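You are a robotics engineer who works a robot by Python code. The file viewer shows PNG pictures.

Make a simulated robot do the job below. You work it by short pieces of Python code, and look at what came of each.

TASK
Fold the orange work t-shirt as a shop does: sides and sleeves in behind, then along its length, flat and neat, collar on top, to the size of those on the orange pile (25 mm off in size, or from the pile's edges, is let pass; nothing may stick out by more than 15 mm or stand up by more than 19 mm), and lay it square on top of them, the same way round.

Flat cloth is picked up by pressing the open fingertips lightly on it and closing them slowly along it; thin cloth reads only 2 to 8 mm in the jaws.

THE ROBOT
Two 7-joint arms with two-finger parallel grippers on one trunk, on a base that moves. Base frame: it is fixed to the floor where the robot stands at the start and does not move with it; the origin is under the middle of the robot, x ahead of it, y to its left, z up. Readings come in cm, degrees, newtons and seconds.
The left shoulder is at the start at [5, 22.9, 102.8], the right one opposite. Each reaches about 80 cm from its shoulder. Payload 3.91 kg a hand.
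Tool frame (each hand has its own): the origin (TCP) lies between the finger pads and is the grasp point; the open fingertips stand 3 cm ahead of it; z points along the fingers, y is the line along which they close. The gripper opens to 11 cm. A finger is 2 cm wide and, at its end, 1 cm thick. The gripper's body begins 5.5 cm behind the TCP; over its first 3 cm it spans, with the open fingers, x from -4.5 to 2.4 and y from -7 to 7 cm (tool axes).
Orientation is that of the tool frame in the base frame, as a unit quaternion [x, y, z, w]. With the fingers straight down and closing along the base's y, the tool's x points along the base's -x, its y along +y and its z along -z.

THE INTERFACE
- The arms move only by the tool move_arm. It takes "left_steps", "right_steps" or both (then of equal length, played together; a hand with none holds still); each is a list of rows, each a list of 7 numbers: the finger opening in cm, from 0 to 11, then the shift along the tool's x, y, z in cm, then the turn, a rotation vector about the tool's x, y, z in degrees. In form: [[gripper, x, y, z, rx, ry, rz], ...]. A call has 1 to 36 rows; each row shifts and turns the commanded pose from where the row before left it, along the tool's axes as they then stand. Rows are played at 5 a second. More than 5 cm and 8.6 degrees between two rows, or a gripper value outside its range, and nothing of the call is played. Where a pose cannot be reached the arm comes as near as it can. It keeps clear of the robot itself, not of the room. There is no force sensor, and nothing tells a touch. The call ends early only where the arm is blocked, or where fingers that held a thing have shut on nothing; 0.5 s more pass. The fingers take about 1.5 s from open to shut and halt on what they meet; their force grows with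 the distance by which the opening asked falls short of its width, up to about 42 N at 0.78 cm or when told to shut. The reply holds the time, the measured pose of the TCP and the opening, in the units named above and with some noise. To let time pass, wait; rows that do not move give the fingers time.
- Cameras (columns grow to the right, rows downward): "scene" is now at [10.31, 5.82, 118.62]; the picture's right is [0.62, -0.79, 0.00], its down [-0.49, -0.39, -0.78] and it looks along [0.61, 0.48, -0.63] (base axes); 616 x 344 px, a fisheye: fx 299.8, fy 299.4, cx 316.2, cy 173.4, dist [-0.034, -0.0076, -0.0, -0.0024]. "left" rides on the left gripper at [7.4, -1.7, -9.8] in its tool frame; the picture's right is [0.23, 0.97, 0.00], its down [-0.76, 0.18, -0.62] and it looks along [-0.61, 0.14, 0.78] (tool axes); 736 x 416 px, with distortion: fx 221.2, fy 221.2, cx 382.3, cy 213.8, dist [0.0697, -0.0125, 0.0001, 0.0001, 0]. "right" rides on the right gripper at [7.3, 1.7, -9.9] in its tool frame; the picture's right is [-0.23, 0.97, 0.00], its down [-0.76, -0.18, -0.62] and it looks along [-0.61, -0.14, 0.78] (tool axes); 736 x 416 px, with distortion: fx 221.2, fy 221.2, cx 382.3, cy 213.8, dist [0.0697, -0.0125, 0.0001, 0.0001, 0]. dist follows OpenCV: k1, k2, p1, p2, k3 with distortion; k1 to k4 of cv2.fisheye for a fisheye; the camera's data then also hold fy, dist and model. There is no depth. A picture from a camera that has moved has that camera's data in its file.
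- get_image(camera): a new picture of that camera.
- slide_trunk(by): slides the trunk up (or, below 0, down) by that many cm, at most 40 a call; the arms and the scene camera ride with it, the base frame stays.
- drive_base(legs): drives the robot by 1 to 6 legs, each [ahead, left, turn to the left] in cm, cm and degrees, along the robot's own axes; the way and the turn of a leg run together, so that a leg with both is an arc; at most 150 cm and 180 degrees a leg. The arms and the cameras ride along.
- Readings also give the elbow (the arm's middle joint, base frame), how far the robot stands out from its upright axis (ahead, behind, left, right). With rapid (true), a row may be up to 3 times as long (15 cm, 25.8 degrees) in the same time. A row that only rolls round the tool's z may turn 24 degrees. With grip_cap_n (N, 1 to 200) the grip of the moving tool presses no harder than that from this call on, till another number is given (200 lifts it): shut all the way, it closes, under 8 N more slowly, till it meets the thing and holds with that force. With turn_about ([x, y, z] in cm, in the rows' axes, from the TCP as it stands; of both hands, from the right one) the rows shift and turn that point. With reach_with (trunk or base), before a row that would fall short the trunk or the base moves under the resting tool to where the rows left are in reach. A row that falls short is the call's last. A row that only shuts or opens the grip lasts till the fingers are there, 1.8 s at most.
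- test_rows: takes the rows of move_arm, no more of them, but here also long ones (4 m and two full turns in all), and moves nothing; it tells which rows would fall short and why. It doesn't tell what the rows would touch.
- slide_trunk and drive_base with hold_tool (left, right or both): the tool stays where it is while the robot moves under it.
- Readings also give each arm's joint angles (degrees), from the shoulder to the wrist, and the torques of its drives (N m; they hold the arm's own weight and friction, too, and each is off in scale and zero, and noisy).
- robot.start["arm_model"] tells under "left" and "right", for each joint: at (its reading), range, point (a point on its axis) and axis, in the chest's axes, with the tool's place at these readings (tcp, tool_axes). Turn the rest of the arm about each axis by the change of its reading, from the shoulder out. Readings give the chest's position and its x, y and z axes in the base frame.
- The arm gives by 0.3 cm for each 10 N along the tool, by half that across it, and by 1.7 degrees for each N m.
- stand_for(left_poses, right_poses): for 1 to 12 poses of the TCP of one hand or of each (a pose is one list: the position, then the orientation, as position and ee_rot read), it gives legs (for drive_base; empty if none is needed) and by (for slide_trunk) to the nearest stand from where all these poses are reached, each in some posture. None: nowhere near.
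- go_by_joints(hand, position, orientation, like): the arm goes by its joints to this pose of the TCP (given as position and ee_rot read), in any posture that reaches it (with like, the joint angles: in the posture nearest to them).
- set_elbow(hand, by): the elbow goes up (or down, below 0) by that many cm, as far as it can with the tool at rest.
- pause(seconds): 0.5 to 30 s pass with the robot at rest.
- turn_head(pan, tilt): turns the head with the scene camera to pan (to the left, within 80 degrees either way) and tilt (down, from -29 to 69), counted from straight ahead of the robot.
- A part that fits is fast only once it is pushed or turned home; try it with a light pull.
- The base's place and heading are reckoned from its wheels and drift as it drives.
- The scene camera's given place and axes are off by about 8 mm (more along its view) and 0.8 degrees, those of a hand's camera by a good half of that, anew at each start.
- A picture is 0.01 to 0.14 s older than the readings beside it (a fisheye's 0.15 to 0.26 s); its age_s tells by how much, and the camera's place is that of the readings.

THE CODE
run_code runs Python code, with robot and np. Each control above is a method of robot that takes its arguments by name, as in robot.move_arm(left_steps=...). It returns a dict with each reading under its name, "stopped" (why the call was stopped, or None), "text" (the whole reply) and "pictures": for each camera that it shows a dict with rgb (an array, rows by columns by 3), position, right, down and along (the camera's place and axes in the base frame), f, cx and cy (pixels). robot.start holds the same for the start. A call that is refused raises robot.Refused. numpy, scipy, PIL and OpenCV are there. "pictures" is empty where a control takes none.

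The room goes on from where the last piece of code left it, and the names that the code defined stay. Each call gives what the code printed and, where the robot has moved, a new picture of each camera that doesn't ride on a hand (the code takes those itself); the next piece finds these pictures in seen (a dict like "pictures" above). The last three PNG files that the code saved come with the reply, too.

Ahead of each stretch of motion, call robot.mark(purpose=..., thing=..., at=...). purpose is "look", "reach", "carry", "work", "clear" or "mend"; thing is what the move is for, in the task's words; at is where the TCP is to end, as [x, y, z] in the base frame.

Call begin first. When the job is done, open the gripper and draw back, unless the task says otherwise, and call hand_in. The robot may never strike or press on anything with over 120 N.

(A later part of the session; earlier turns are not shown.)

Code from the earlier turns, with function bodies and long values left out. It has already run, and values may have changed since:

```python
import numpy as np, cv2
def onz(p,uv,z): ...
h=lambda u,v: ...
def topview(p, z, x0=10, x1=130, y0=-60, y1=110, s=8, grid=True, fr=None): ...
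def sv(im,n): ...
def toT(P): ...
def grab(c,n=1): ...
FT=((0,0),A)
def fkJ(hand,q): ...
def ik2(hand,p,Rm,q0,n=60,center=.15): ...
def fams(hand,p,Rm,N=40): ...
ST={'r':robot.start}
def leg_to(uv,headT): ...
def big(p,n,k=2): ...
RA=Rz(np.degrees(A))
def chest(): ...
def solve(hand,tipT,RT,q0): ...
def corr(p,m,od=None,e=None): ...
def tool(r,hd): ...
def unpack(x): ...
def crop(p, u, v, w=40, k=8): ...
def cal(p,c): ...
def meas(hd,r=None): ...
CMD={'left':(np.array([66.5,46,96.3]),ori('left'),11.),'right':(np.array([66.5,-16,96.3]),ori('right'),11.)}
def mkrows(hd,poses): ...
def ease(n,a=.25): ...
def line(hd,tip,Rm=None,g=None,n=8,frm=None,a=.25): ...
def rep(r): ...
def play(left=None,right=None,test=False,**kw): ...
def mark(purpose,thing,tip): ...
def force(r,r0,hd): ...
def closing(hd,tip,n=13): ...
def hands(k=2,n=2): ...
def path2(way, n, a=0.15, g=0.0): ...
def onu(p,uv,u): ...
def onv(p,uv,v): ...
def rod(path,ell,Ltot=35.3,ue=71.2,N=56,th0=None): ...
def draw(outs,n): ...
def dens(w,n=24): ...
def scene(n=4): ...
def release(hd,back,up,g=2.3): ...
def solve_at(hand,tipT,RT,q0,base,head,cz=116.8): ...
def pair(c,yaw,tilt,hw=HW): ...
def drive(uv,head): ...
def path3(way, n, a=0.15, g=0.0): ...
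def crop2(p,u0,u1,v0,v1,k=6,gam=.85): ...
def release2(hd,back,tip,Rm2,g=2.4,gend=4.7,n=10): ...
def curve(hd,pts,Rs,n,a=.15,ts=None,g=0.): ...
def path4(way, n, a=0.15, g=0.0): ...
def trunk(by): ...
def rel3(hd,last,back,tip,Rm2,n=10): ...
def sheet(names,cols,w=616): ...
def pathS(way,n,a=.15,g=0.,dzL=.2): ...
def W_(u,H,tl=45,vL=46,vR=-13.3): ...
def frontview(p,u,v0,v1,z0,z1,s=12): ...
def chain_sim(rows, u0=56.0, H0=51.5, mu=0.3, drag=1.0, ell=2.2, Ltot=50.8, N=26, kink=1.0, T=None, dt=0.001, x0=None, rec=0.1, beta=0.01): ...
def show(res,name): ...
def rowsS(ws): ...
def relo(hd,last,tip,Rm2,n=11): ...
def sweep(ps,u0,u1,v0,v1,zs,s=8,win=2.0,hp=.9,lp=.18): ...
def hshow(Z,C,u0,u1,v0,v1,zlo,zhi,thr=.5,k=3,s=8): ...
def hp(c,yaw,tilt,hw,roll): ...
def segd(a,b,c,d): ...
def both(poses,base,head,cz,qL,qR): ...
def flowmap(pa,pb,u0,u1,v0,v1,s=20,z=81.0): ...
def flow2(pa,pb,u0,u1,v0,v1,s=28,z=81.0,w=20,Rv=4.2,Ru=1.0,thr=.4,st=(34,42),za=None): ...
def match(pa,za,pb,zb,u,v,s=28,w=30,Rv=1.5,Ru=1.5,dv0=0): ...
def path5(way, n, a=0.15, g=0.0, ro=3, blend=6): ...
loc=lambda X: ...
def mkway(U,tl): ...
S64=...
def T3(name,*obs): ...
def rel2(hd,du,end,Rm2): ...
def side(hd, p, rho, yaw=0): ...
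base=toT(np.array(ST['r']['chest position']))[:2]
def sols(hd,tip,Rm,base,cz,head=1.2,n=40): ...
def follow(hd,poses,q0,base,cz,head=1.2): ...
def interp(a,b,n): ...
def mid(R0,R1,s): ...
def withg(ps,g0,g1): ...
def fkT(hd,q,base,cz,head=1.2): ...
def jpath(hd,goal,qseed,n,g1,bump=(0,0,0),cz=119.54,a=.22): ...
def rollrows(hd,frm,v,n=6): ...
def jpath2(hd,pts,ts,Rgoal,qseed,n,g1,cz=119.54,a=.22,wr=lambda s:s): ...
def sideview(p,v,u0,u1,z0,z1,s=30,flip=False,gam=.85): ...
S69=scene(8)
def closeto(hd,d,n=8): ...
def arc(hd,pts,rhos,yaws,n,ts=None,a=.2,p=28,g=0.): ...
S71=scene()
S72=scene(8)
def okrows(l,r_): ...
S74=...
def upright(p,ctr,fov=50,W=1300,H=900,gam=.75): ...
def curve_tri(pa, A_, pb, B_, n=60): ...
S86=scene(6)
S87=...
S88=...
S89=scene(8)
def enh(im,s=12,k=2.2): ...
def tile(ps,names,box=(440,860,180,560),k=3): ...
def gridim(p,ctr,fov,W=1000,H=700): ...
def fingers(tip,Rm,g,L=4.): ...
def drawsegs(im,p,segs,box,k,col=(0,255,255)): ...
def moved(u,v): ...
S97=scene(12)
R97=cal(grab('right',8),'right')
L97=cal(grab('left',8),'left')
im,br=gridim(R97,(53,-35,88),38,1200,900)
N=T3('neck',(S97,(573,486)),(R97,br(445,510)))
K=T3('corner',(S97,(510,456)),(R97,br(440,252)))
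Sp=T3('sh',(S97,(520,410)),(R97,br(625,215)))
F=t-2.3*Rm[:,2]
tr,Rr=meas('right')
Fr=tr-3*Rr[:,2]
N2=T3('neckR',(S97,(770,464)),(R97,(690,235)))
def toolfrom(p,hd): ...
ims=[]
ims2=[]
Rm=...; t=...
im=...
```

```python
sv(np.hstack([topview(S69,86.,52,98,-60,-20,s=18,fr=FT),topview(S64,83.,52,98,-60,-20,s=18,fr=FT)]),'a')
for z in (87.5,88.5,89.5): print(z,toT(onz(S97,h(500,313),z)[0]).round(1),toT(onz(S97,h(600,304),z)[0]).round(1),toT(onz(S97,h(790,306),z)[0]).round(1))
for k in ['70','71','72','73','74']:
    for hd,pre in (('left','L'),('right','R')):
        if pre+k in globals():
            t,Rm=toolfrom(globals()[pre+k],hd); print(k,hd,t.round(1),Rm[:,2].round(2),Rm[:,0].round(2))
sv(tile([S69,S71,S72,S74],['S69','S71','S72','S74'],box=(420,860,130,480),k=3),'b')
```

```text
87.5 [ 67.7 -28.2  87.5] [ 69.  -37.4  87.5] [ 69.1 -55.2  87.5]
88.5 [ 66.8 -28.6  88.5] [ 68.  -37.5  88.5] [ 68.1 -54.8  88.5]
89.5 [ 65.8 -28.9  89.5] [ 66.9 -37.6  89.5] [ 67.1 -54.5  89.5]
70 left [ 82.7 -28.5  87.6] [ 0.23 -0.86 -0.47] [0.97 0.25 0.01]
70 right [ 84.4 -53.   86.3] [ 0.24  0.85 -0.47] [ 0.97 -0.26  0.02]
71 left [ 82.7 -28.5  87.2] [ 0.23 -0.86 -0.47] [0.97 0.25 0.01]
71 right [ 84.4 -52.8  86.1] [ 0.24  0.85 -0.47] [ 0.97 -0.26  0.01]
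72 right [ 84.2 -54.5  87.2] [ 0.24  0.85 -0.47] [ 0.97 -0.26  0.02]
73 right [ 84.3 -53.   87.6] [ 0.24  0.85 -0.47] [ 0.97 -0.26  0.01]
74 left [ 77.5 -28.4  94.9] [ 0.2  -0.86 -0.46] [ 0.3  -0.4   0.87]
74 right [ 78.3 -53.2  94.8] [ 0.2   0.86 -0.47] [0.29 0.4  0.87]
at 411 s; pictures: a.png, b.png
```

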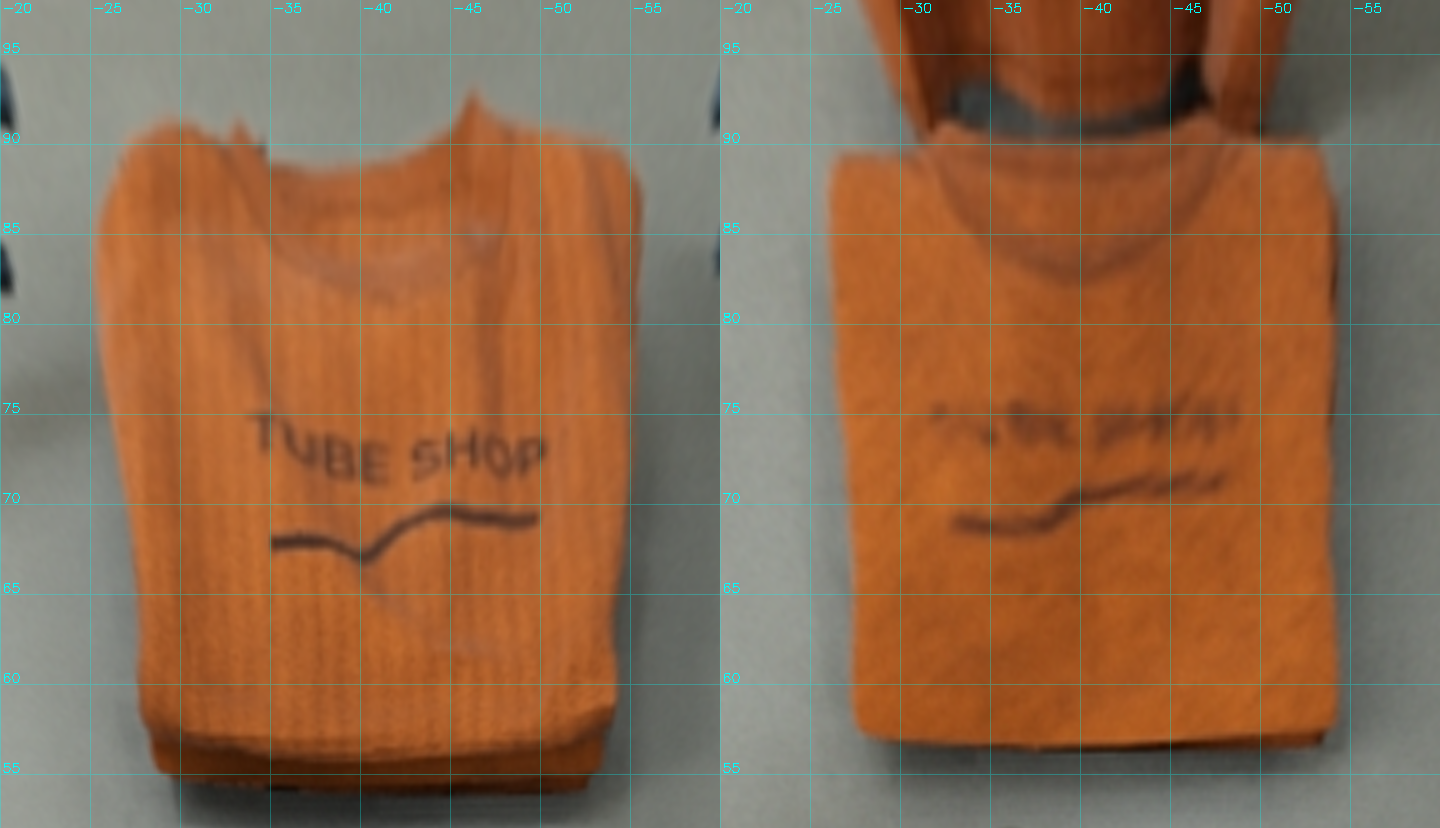

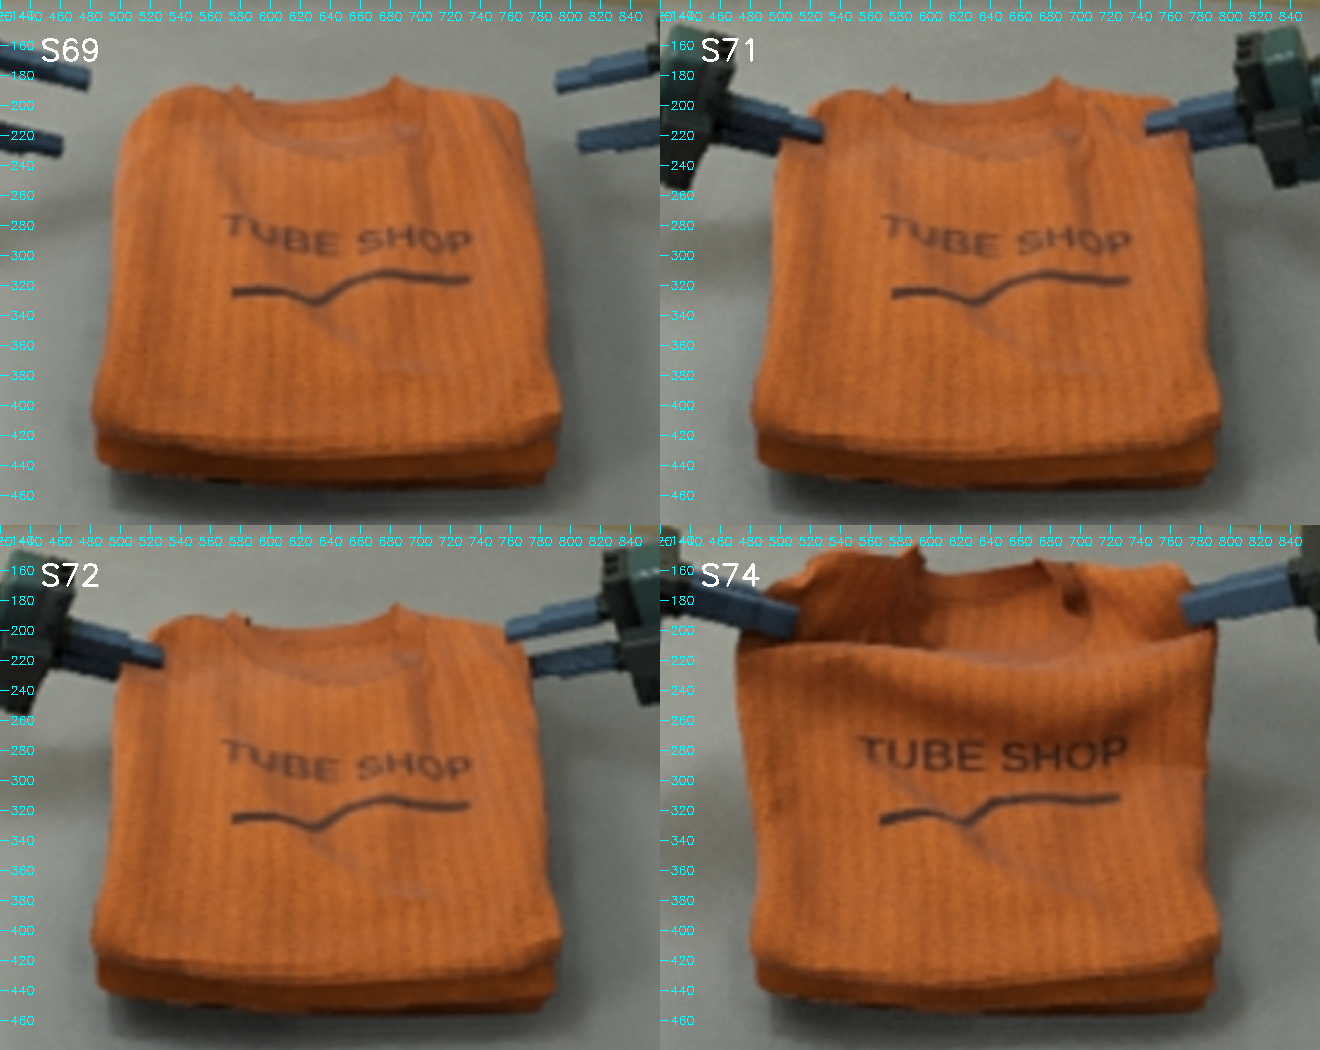

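```python
eL=np.array([0.25,0.3,-0.22]); eR=np.array([0.18,0.45,-0.24])
PL=[(56.6,-31.2,95.6),(62.0,-31.2,99.4),(69.0,-31.2,101.0),(76.0,-31.2,99.0)]
PR=[(57.7,-53.3,95.3),(63.2,-53.1,99.2),(70.3,-52.8,100.8),(77.4,-52.5,98.8)]
l=arc('left',[np.array(p)-eL for p in PL],[-14,-42,-70,-96,-124],[0,1,4,9,15],24,p=[26,24,21,18,15])
r_=arc('right',[np.array(p)-eR for p in PR],[166,138,110,84,56],[0,1,3,7,12],24,p=[22,23,24,24,24])
ok=okrows(l,r_)
save=dict(CMD)
qL=ST['r']['left_joint angles']; qR=ST['r']['right_joint angles']
for p in (5,10,18):
  for y in (20,26,32):
    w,m,Q=follow('left',[(x[0],x[1]) for x in l[::4]]+[((81,-31.8,94),side('left',12,-150,y-3)),((84.4,-32.3,88),side('left',p,-176,y))],qL,base,112.); print(p,y,Q[-1])
for y in (15,20,25):
    w,m,Q=follow('right',[(x[0],x[1]) for x in r_[::4]]+[((83,-52,93),side('right',24,30,y-3)),((86.2,-51.7,87),side('right',24,3,y))],qR,base,112.); print('R',y,Q[-1])
```

```text
left 24 max step 1.49 6.27
right 24 max step 1.53 6.25
every row is in reach
5 20 ([72, 24, -103, 40, 17, 55, 149], np.float64(0.0), 103)
5 26 ([72, 29, -102, 52, 21, 44, 143], np.float64(0.0), 103)
5 32 ([70, 32, -98, 60, 25, 34, 138], np.float64(0.0), 103)
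10 20 ([76, 25, -109, 44, 17, 52, 151], np.float64(0.0), 105)
10 26 ([77, 29, -108, 55, 22, 40, 146], np.float64(0.0), 105)
10 32 ([76, 33, -106, 63, 26, 30, 141], np.float64(0.0), 105)
18 20 ([84, 25, -118, 49, 17, 47, 156], np.float64(0.0), 108)
18 26 ([85, 28, -119, 58, 23, 36, 152], np.float64(0.0), 109)
18 32 ([86, 31, -118, 66, 29, 26, 147], np.float64(0.0), 109)
R 15 ([69, 23, -68, 30, -43, 66, -4], np.float64(0.0), 102)
R 20 ([66, 28, -67, 43, -46, 56, 3], np.float64(0.0), 101)
R 25 ([64, 32, -67, 52, -48, 48, 9], np.float64(0.0), 101)
at 411 s; pictures: scene
```

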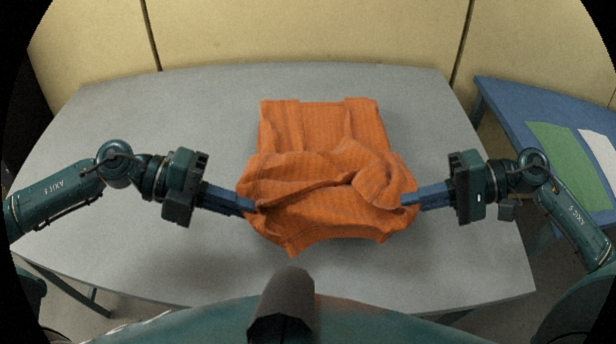

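```python
mark('work','orange work t-shirt',PL[-1])
if ok: play(l,r_)
S98=scene(8); L98=cal(grab('left',4),'left'); R98=cal(grab('right',4),'right')
sv(crop2(S98,400,900,90,500,5),'s')
im,bl=gridim(L98,(74,-40,92),100,1200,900); sv(im,'l')
im,br=gridim(R98,(74,-42,92),100,1200,900); sv(im,'r')
```

```text
t 416.4 stopped None chest z 112.13
  left tip [ 76.   -31.33  99.14] err [ 0.25  0.17 -0.08] rot [ 0.  -0.6 -0.5] g 0.36 q [78, 46, -85, 82, -25, 42, 133] tq [15.69, 0.54, 6.89, 0.59, 0.73, -0.24, 0.1]
  right tip [ 77.31 -52.5   99.08] err [0.09 0.45 0.04] rot [ 0.1 -0.8  0. ] g 0.34 q [60, 43, -48, 77, -62, 64, -26] tq [12.54, 3.65, 6.09, 2.25, 0.66, -0.68, 0.05]
at 417 s; pictures: scene, s.png, l.png, r.png
```

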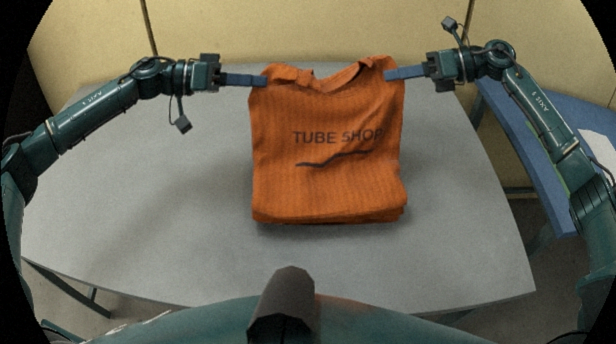

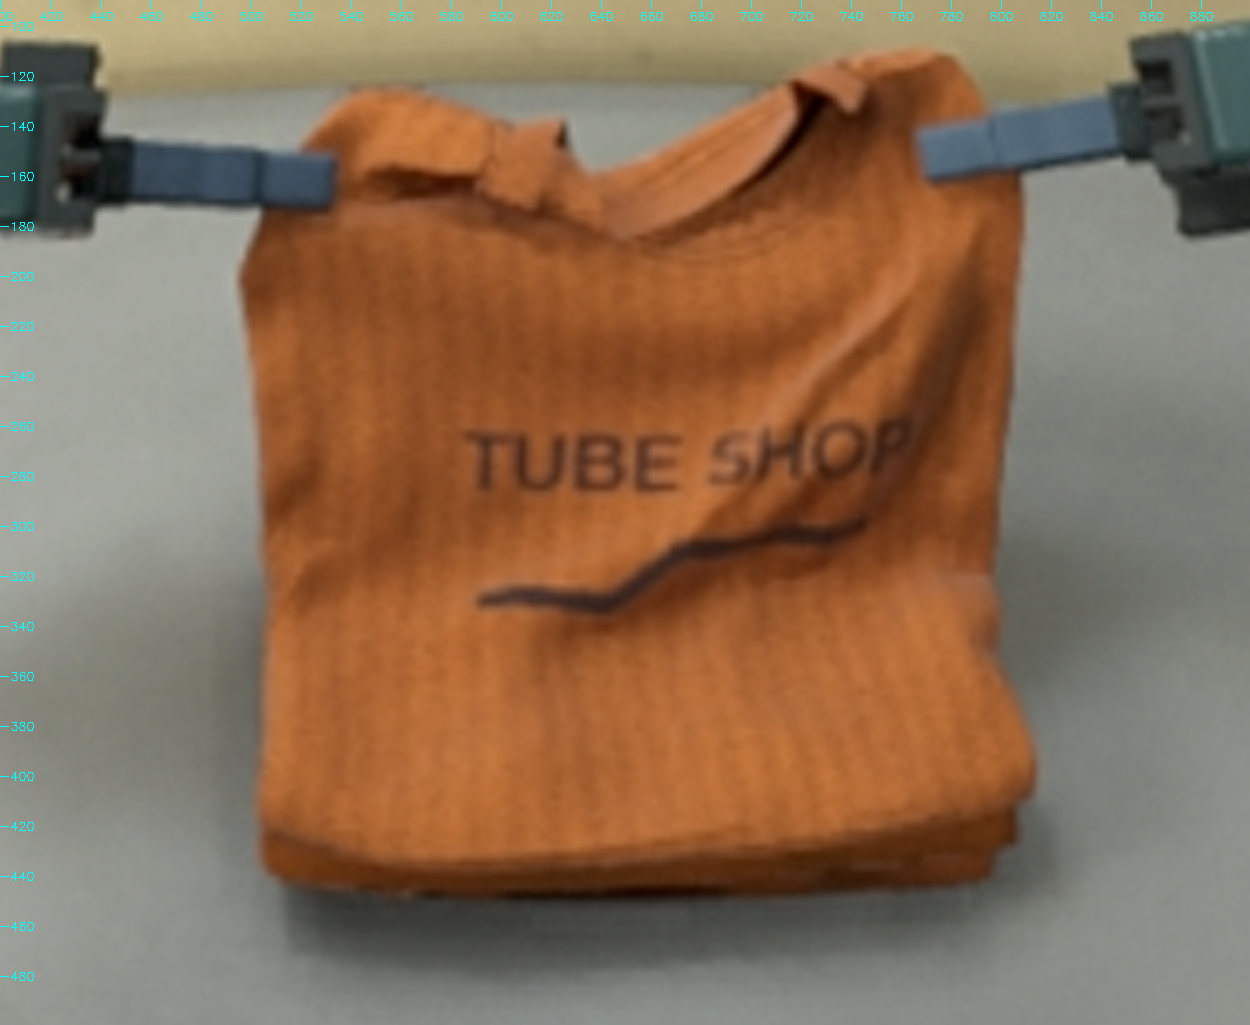

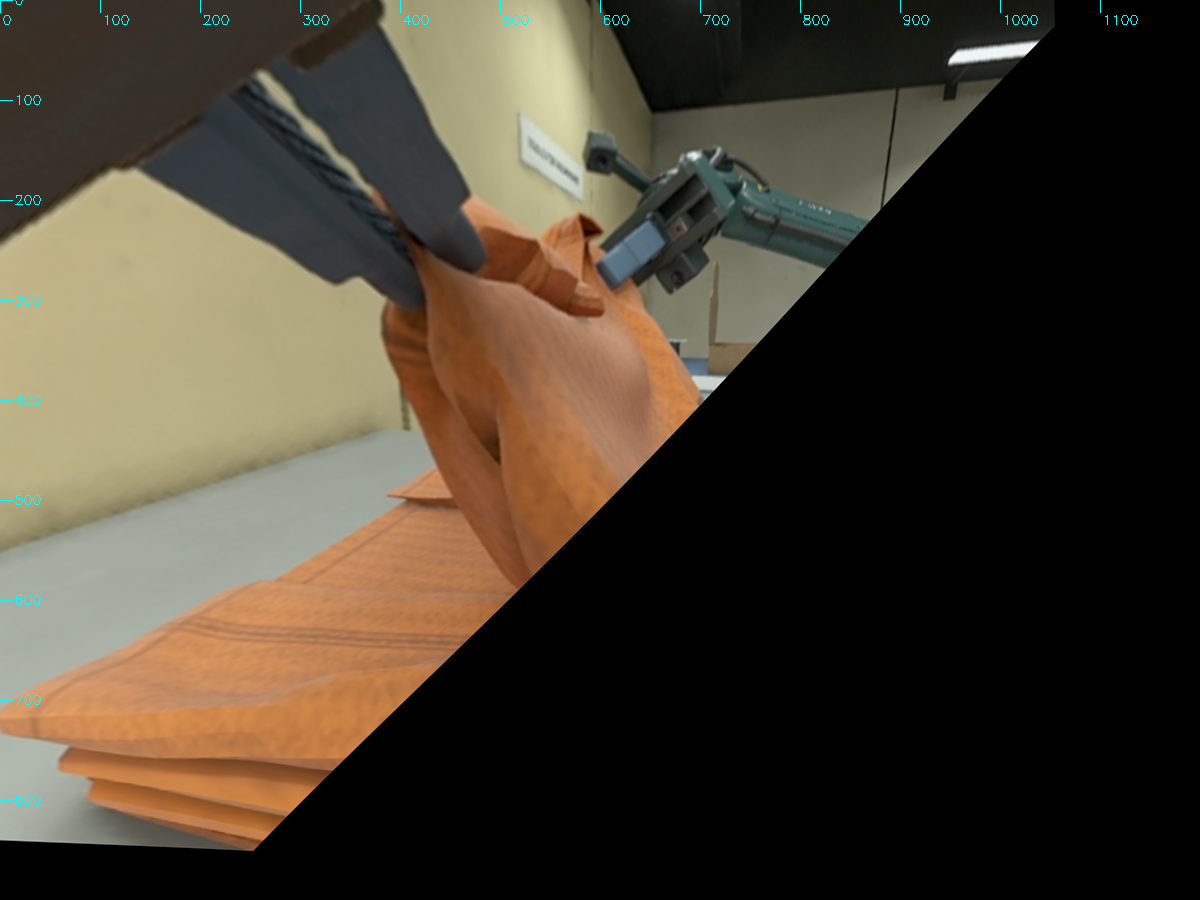

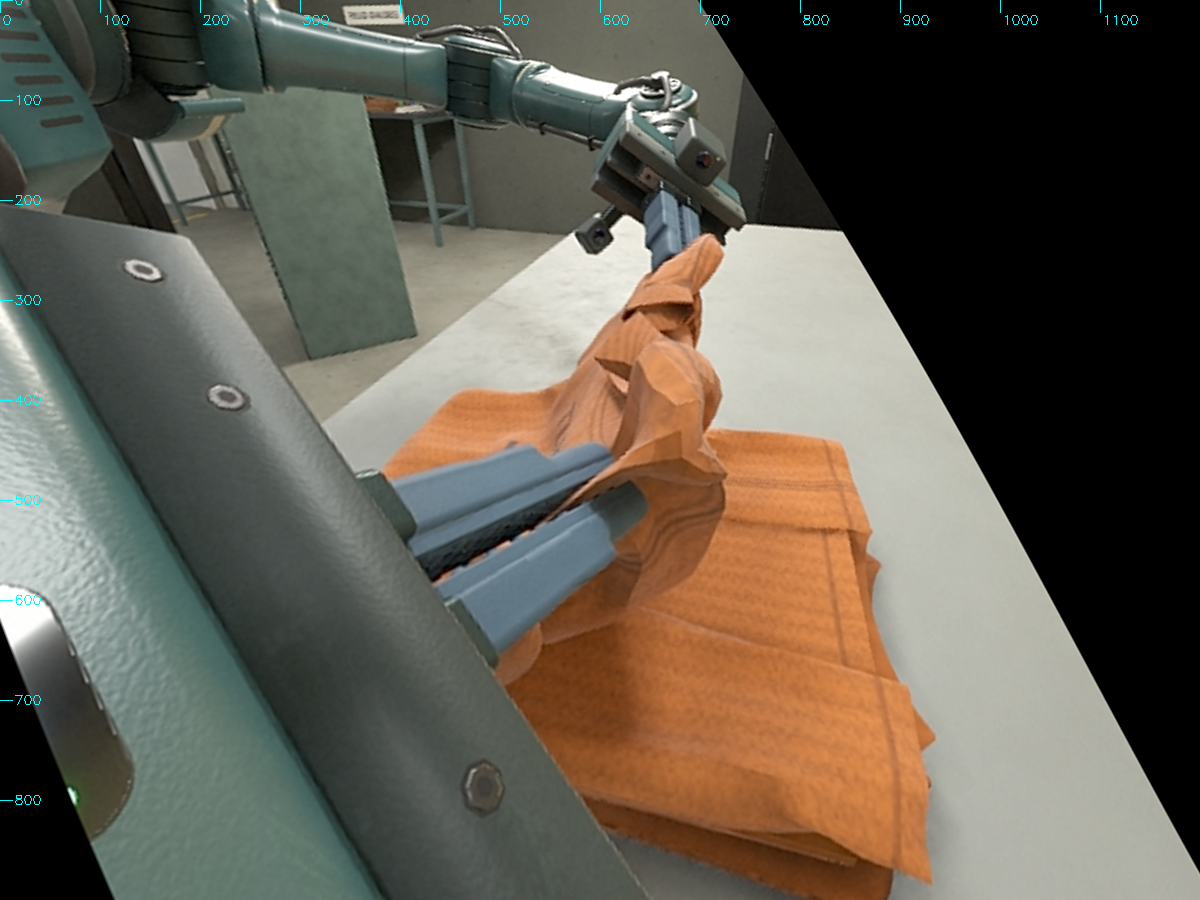

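```python
L98=cal(grab('left',8),'left'); R98=cal(grab('right',8),'right')
sv(crop2(L98,300,1100,0,520,3.5,.6),'l'); sv(crop2(R98,300,1100,0,620,3.5,.6),'r')
print(toT(L98['position']),toT(R98['position']))
```

```text
[ 68.14 -19.43  97.87] [ 80.36 -62.87 108.81]
at 417 s; pictures: l.png, r.png
```

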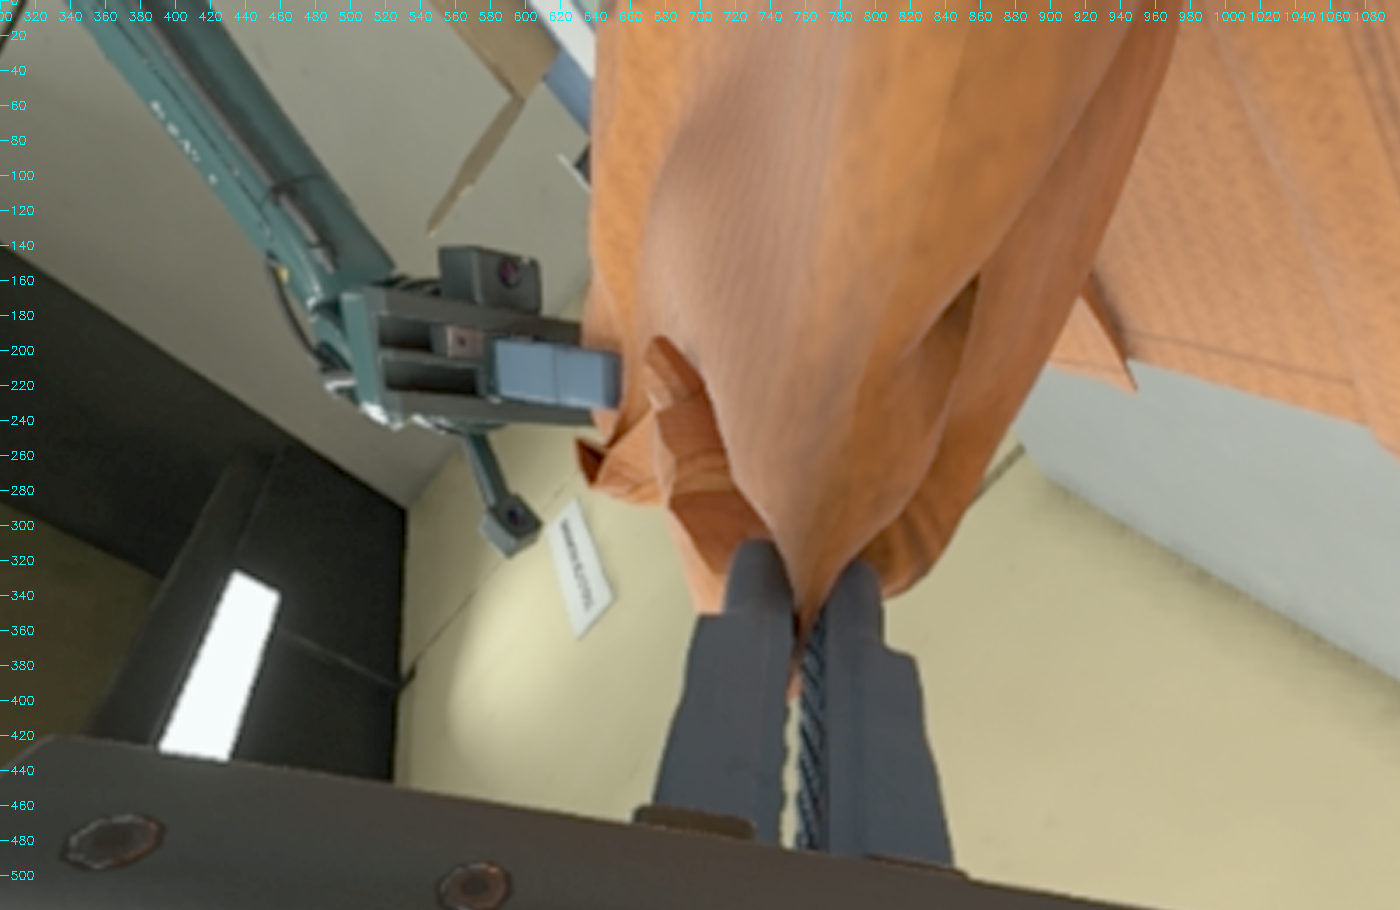

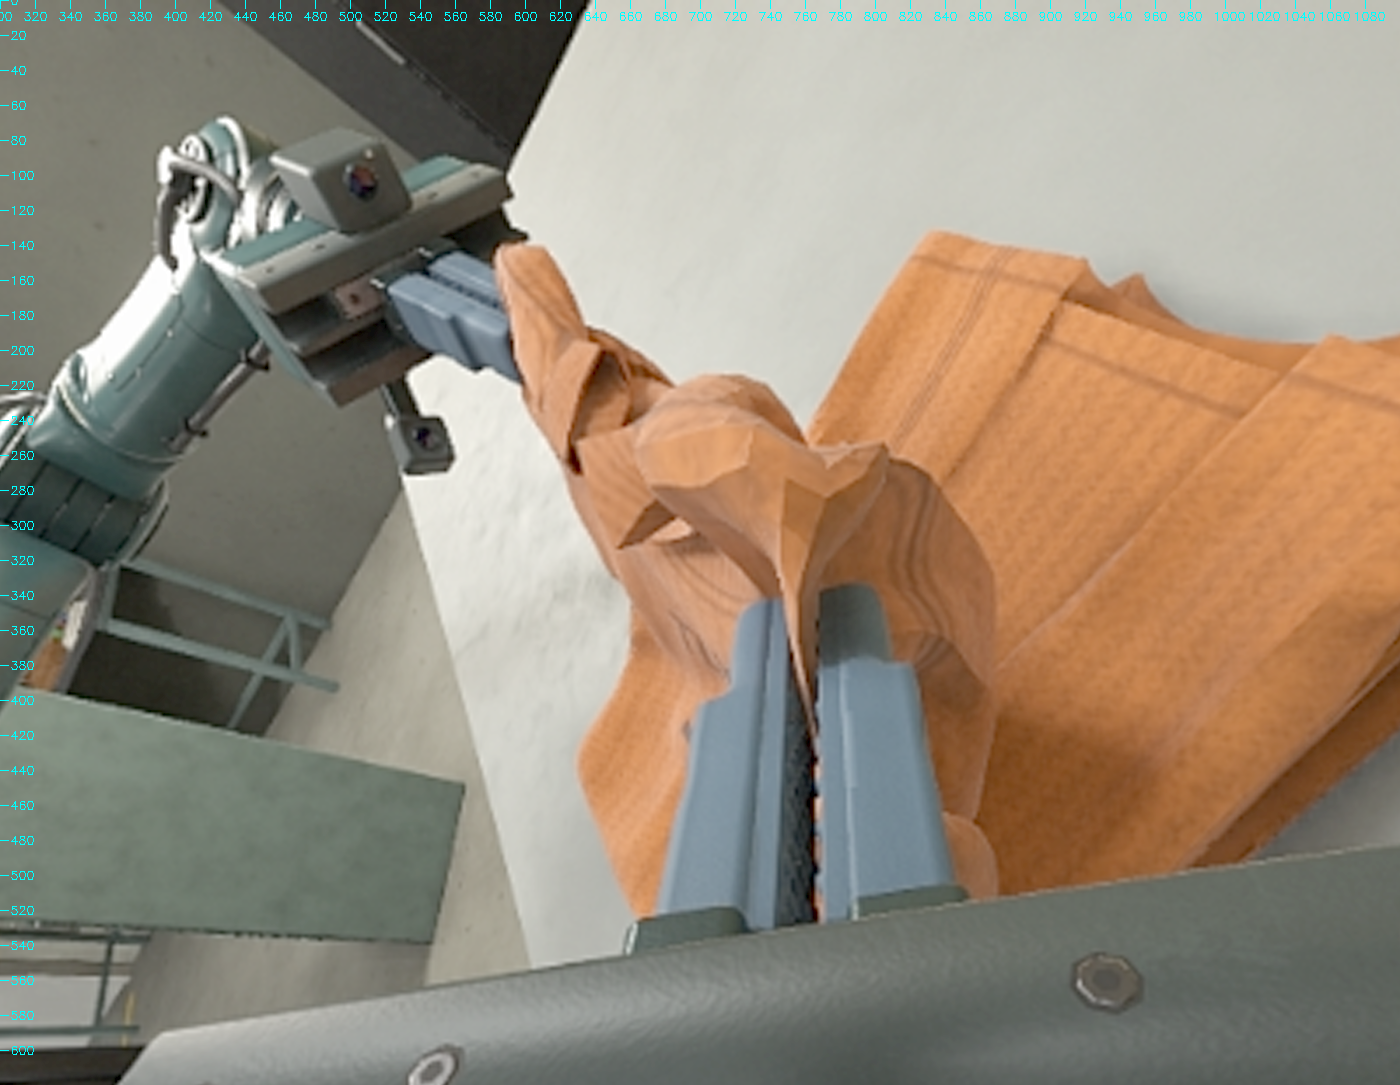

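```python
eL=np.array([0.25,0.17,-0.08]); eR=np.array([0.1,0.45,0.03])
l=arc('left',[np.array([82.0,-28.6,93.6])-eL],[-124,-178],[15,24],10,p=[15,10])
r_=arc('right',[np.array([83.6,-52.4,93.2])-eR],[56,4],[12,19],10,p=[24,20])
mark('work','orange work t-shirt',[82,-28.6,93.6])
if okrows(l,r_): play(l,r_)
S99=scene(8); L99=cal(grab('left',4),'left'); R99=cal(grab('right',4),'right')
sv(crop2(S99,400,900,90,500,5),'s')
im,bl=gridim(L99,(80,-40,89),100,1200,900); sv(im,'l')
im,br=gridim(R99,(80,-42,89),100,1200,900); sv(im,'r')
```

```text
left 10 max step 1.06 7.13
right 10 max step 1.06 6.91
every row is in reach
t 419.3 stopped None chest z 112.13
  left tip [ 82.07 -28.69  93.68] err [0.32 0.08 0.  ] rot [-0.1 -0.5 -0.3] g 0.36 q [74, 40, -90, 66, -6, 40, 167] tq [16.14, 0.94, 6.51, -0.05, 0.75, 0.08, 0.06]
  right tip [ 83.64 -52.32  93.3 ] err [0.14 0.53 0.13] rot [ 0.3 -0.8  0. ] g 0.34 q [60, 35, -53, 60, -55, 57, 12] tq [14.62, 2.87, 4.66, 1.79, 0.66, -0.39, 0.17]
at 419 s; pictures: scene, s.png, l.png, r.png
```

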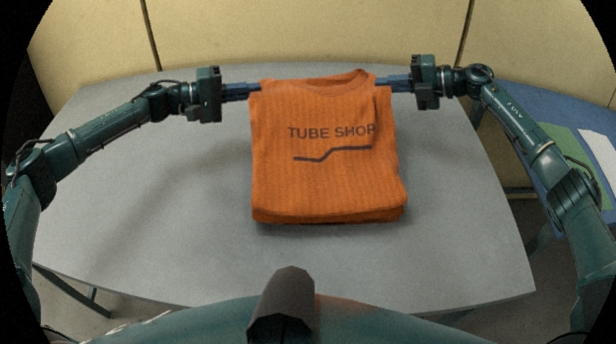

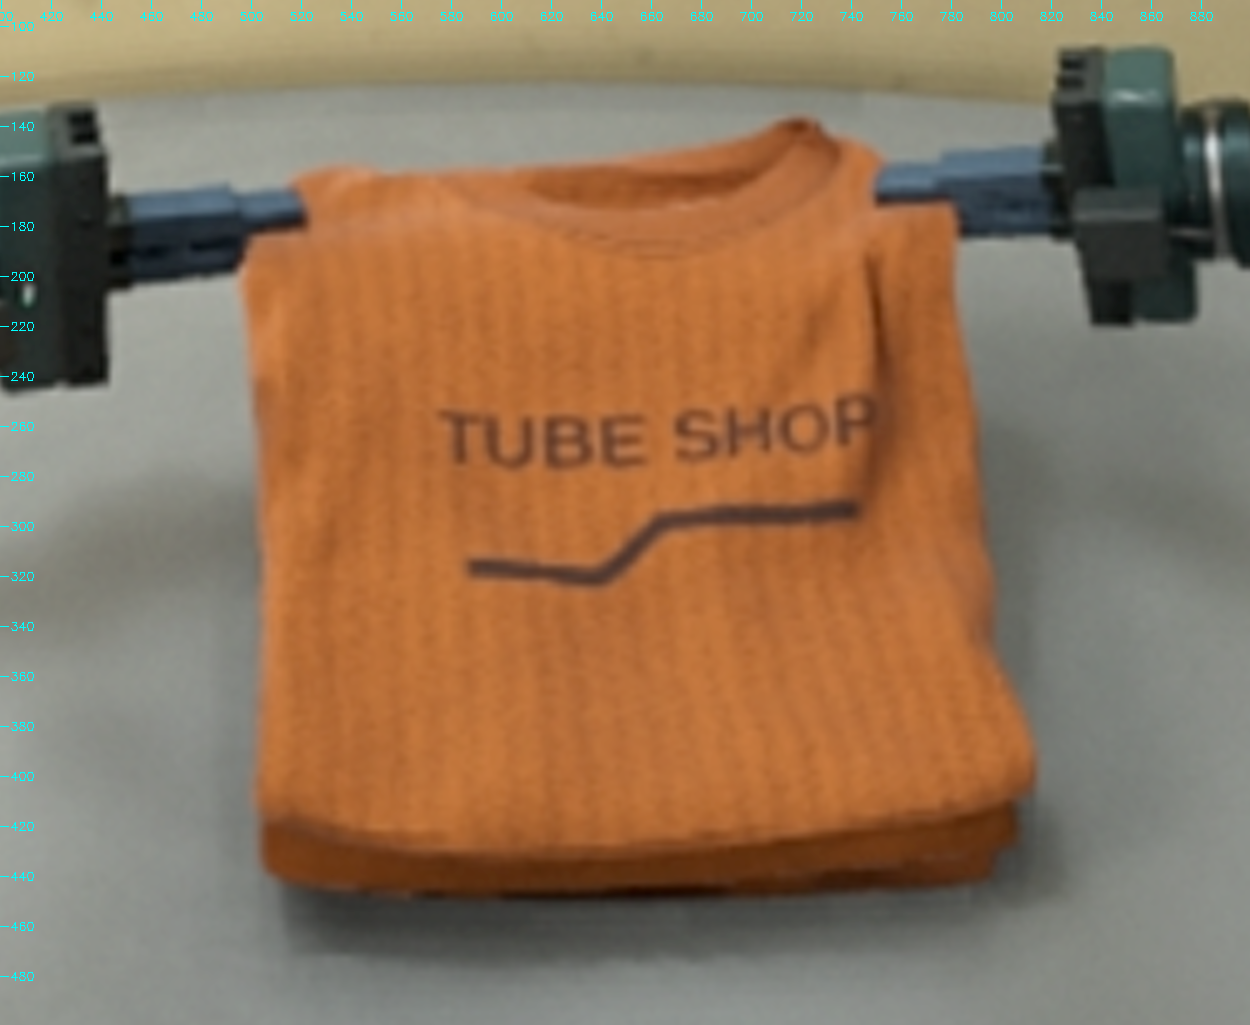

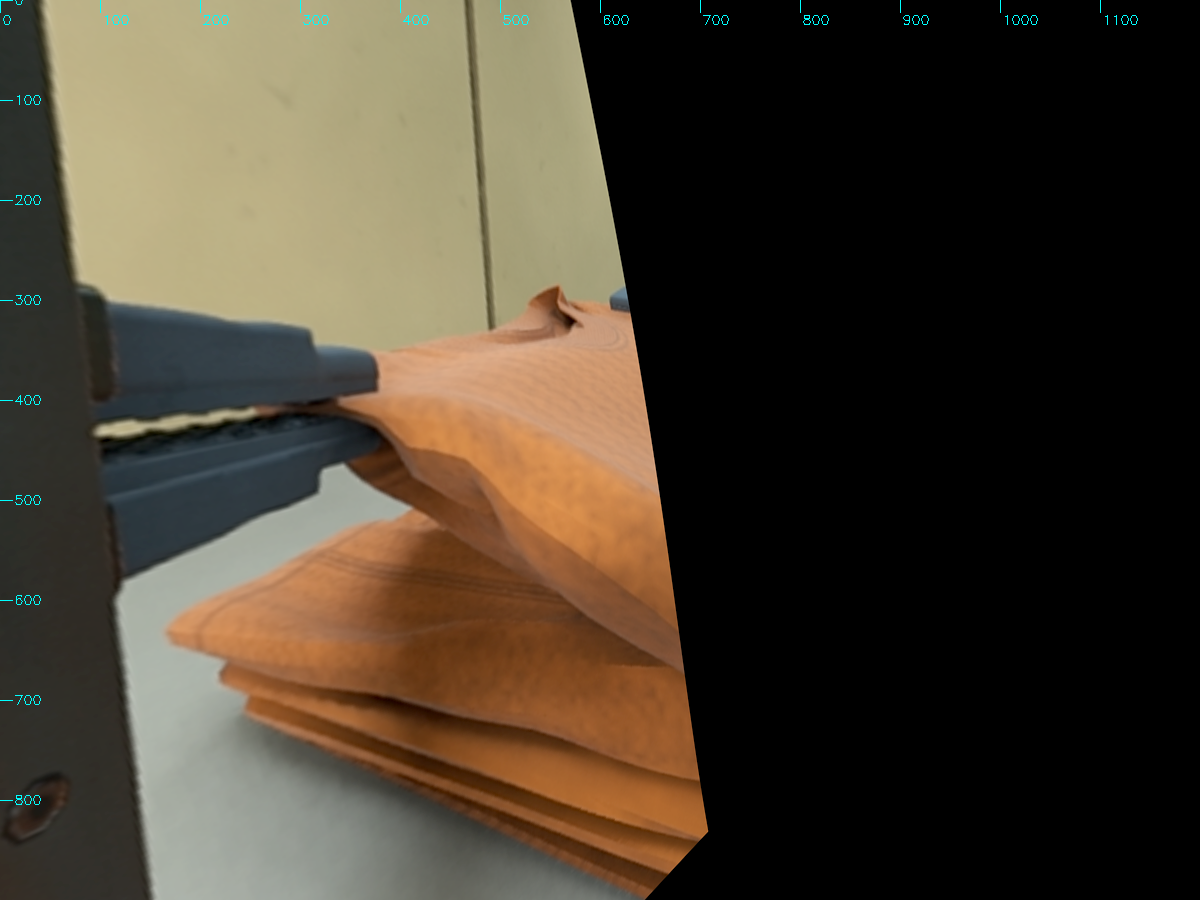

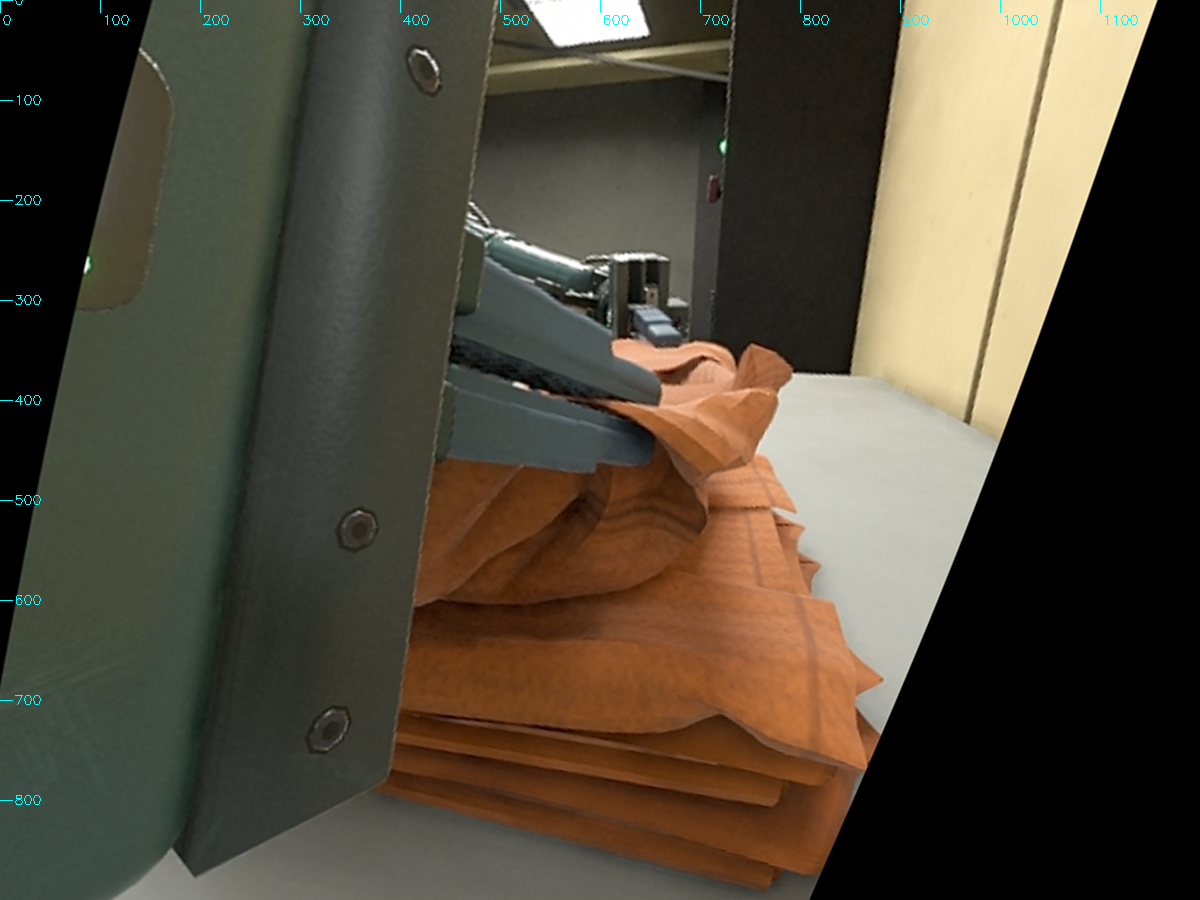

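```python
L99=cal(grab('left',8),'left'); R99=cal(grab('right',8),'right')
im,br=gridim(R99,(81,-48,88),60,1300,950); sv(im,'r')
im,bl=gridim(L99,(80,-33,88),75,1300,950); sv(im,'l')
print(toT(L99['position']),toT(R99['position']))
```

```text
[ 71.11 -19.96  96.76] [ 86.5 -66.2  96.6]
at 419 s; pictures: r.png, l.png
```

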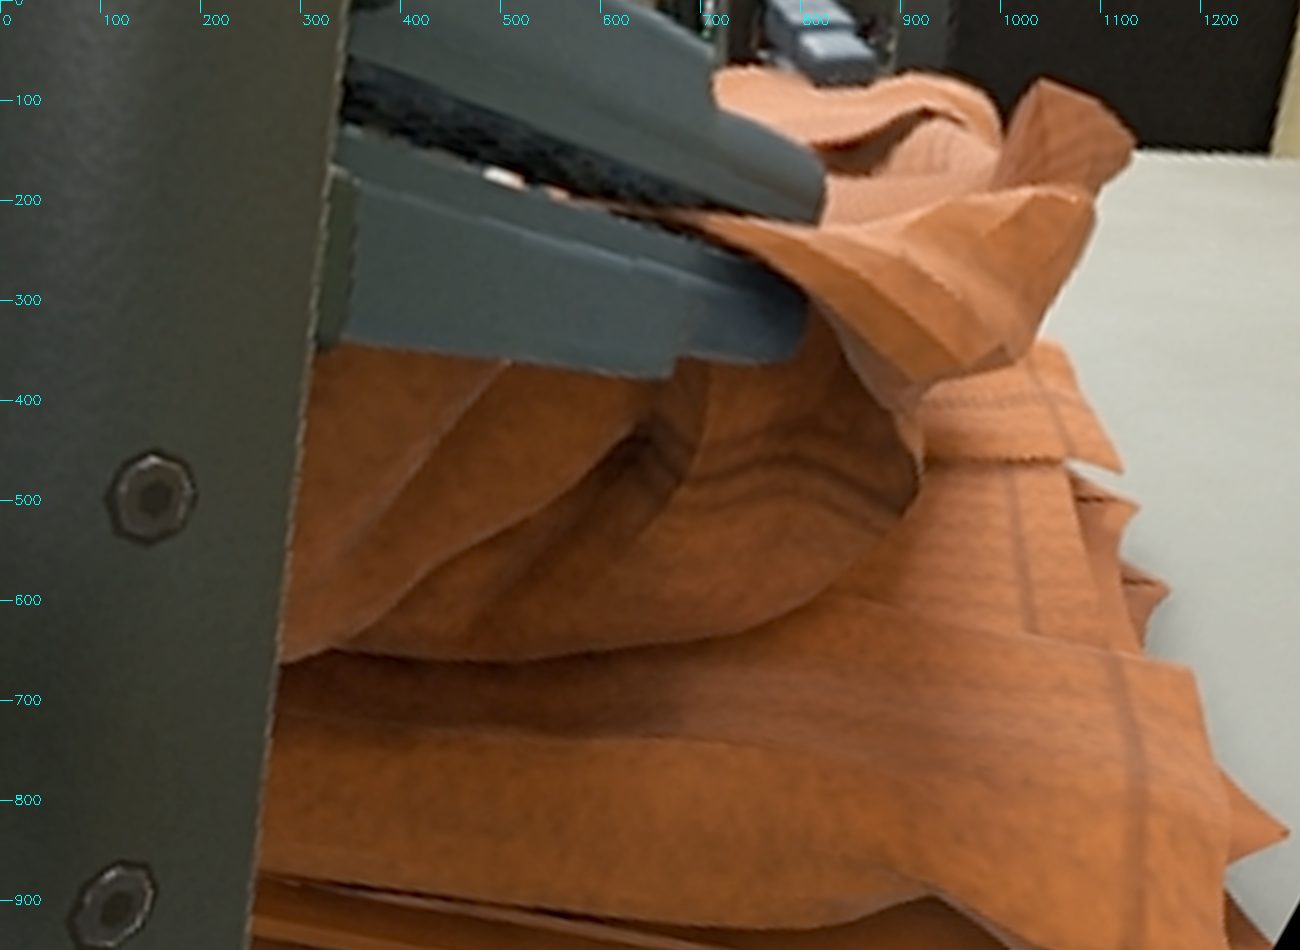

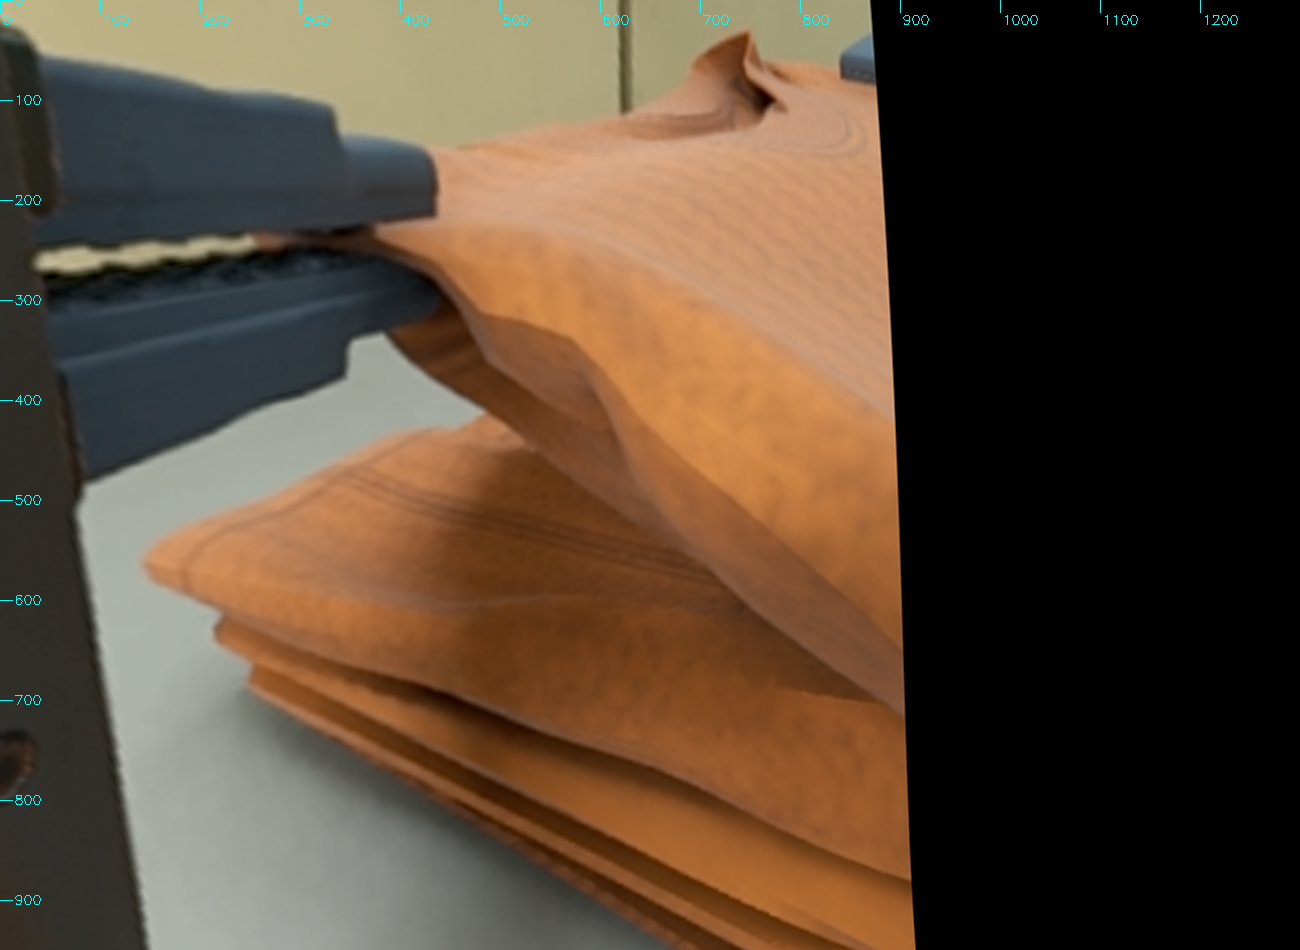

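```python
for a in [(285,662),(400,657),(520,660),(650,645),(750,628),(820,590)]:
    print('belly',a,[toT(onz(R99,h(*br(*a)),z)[0]).round(1).tolist() for z in (84.6,85.5,86.5)])
for a in [(890,525),(780,465),(700,480),(640,560),(640,430),(540,510),(420,580),(500,365),(360,535)]:
    print('seam/ridge',a,[onv(R99,h(*br(*a)),v)[0].round(1).tolist() for v in (-50,-52,-54)])
for a in [(1190,668),(1230,950),(940,898),(1120,470),(1040,345)]:
    print('hem',a,[toT(onz(R99,h(*br(*a)),z)[0]).round(1).tolist() for z in (84,84.6)])
for a in [(400,345),(500,415),(650,525),(750,610),(900,705)]:
    print('L sleeve',a,[onv(L99,h(*bl(*a)),v)[0].round(1).tolist() for v in (-30,-33,-36)])
```

```text
belly (285, 662) [[74.7, -51.0, 84.6], [75.6, -52.2, 85.5], [76.6, -53.4, 86.5]]
belly (400, 657) [[76.7, -50.2, 84.6], [77.4, -51.4, 85.5], [78.3, -52.8, 86.5]]
belly (520, 660) [[78.9, -49.7, 84.6], [79.5, -50.9, 85.5], [80.1, -52.3, 86.5]]
belly (650, 645) [[81.1, -48.5, 84.6], [81.5, -49.8, 85.5], [82.0, -51.3, 86.5]]
belly (750, 628) [[82.9, -47.3, 84.6], [83.1, -48.7, 85.5], [83.4, -50.3, 86.5]]
belly (820, 590) [[84.0, -45.4, 84.6], [84.2, -47.0, 85.5], [84.4, -48.7, 86.5]]
seam/ridge (890, 525) [[85.5, -50.0, 88.6], [85.7, -52.0, 89.6], [85.8, -54.0, 90.6]]
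seam/ridge (780, 465) [[83.8, -50.0, 89.4], [84.1, -52.0, 90.3], [84.4, -54.0, 91.2]]
seam/ridge (700, 480) [[82.5, -50.0, 89.0], [83.0, -52.0, 89.9], [83.5, -54.0, 90.9]]
seam/ridge (640, 560) [[81.4, -50.0, 87.3], [82.1, -52.0, 88.5], [82.7, -54.0, 89.6]]
seam/ridge (640, 430) [[81.4, -50.0, 89.7], [82.1, -52.0, 90.6], [82.7, -54.0, 91.4]]
seam/ridge (540, 510) [[79.6, -50.0, 88.0], [80.5, -52.0, 89.1], [81.3, -54.0, 90.1]]
seam/ridge (420, 580) [[77.2, -50.0, 86.2], [78.3, -52.0, 87.5], [79.5, -54.0, 88.8]]
seam/ridge (500, 365) [[79.0, -50.0, 90.6], [79.9, -52.0, 91.3], [80.9, -54.0, 92.1]]
seam/ridge (360, 535) [[76.0, -50.0, 87.0], [77.3, -52.0, 88.2], [78.6, -54.0, 89.4]]
hem (1190, 668) [[91.3, -45.3, 84.0], [91.1, -46.3, 84.6]]
hem (1230, 950) [[90.9, -52.7, 84.0], [90.7, -53.3, 84.6]]
hem (940, 898) [[87.0, -52.9, 84.0], [86.9, -53.5, 84.6]]
hem (1120, 470) [[90.7, -35.5, 84.0], [90.5, -37.0, 84.6]]
hem (1040, 345) [[88.7, -24.4, 84.0], [88.6, -26.4, 84.6]]
L sleeve (400, 345) [[83.8, -30.0, 91.1], [87.5, -33.0, 89.3], [91.3, -36.0, 87.6]]
L sleeve (500, 415) [[81.3, -30.0, 90.2], [84.3, -33.0, 88.3], [87.3, -36.0, 86.3]]
L sleeve (650, 525) [[78.0, -30.0, 89.0], [80.0, -33.0, 86.7], [82.0, -36.0, 84.4]]
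L sleeve (750, 610) [[76.0, -30.0, 88.1], [77.4, -33.0, 85.5], [78.9, -36.0, 82.9]]
L sleeve (900, 705) [[73.4, -30.0, 87.5], [74.0, -33.0, 84.7], [74.7, -36.0, 81.9]]
at 419 s; pictures: none, as the robot has not moved
```

```python
im,b98=upright(R98,(86,-42,84),fov=62,W=1100,H=800); 
im,b98=gridim(R98,(86,-42,84),62,1100,800); sv(im,'a')
im,b99=gridim(R99,(86,-42,84),62,1100,800); sv(im,'b')
```

```text
at 419 s; pictures: a.png, b.png
```

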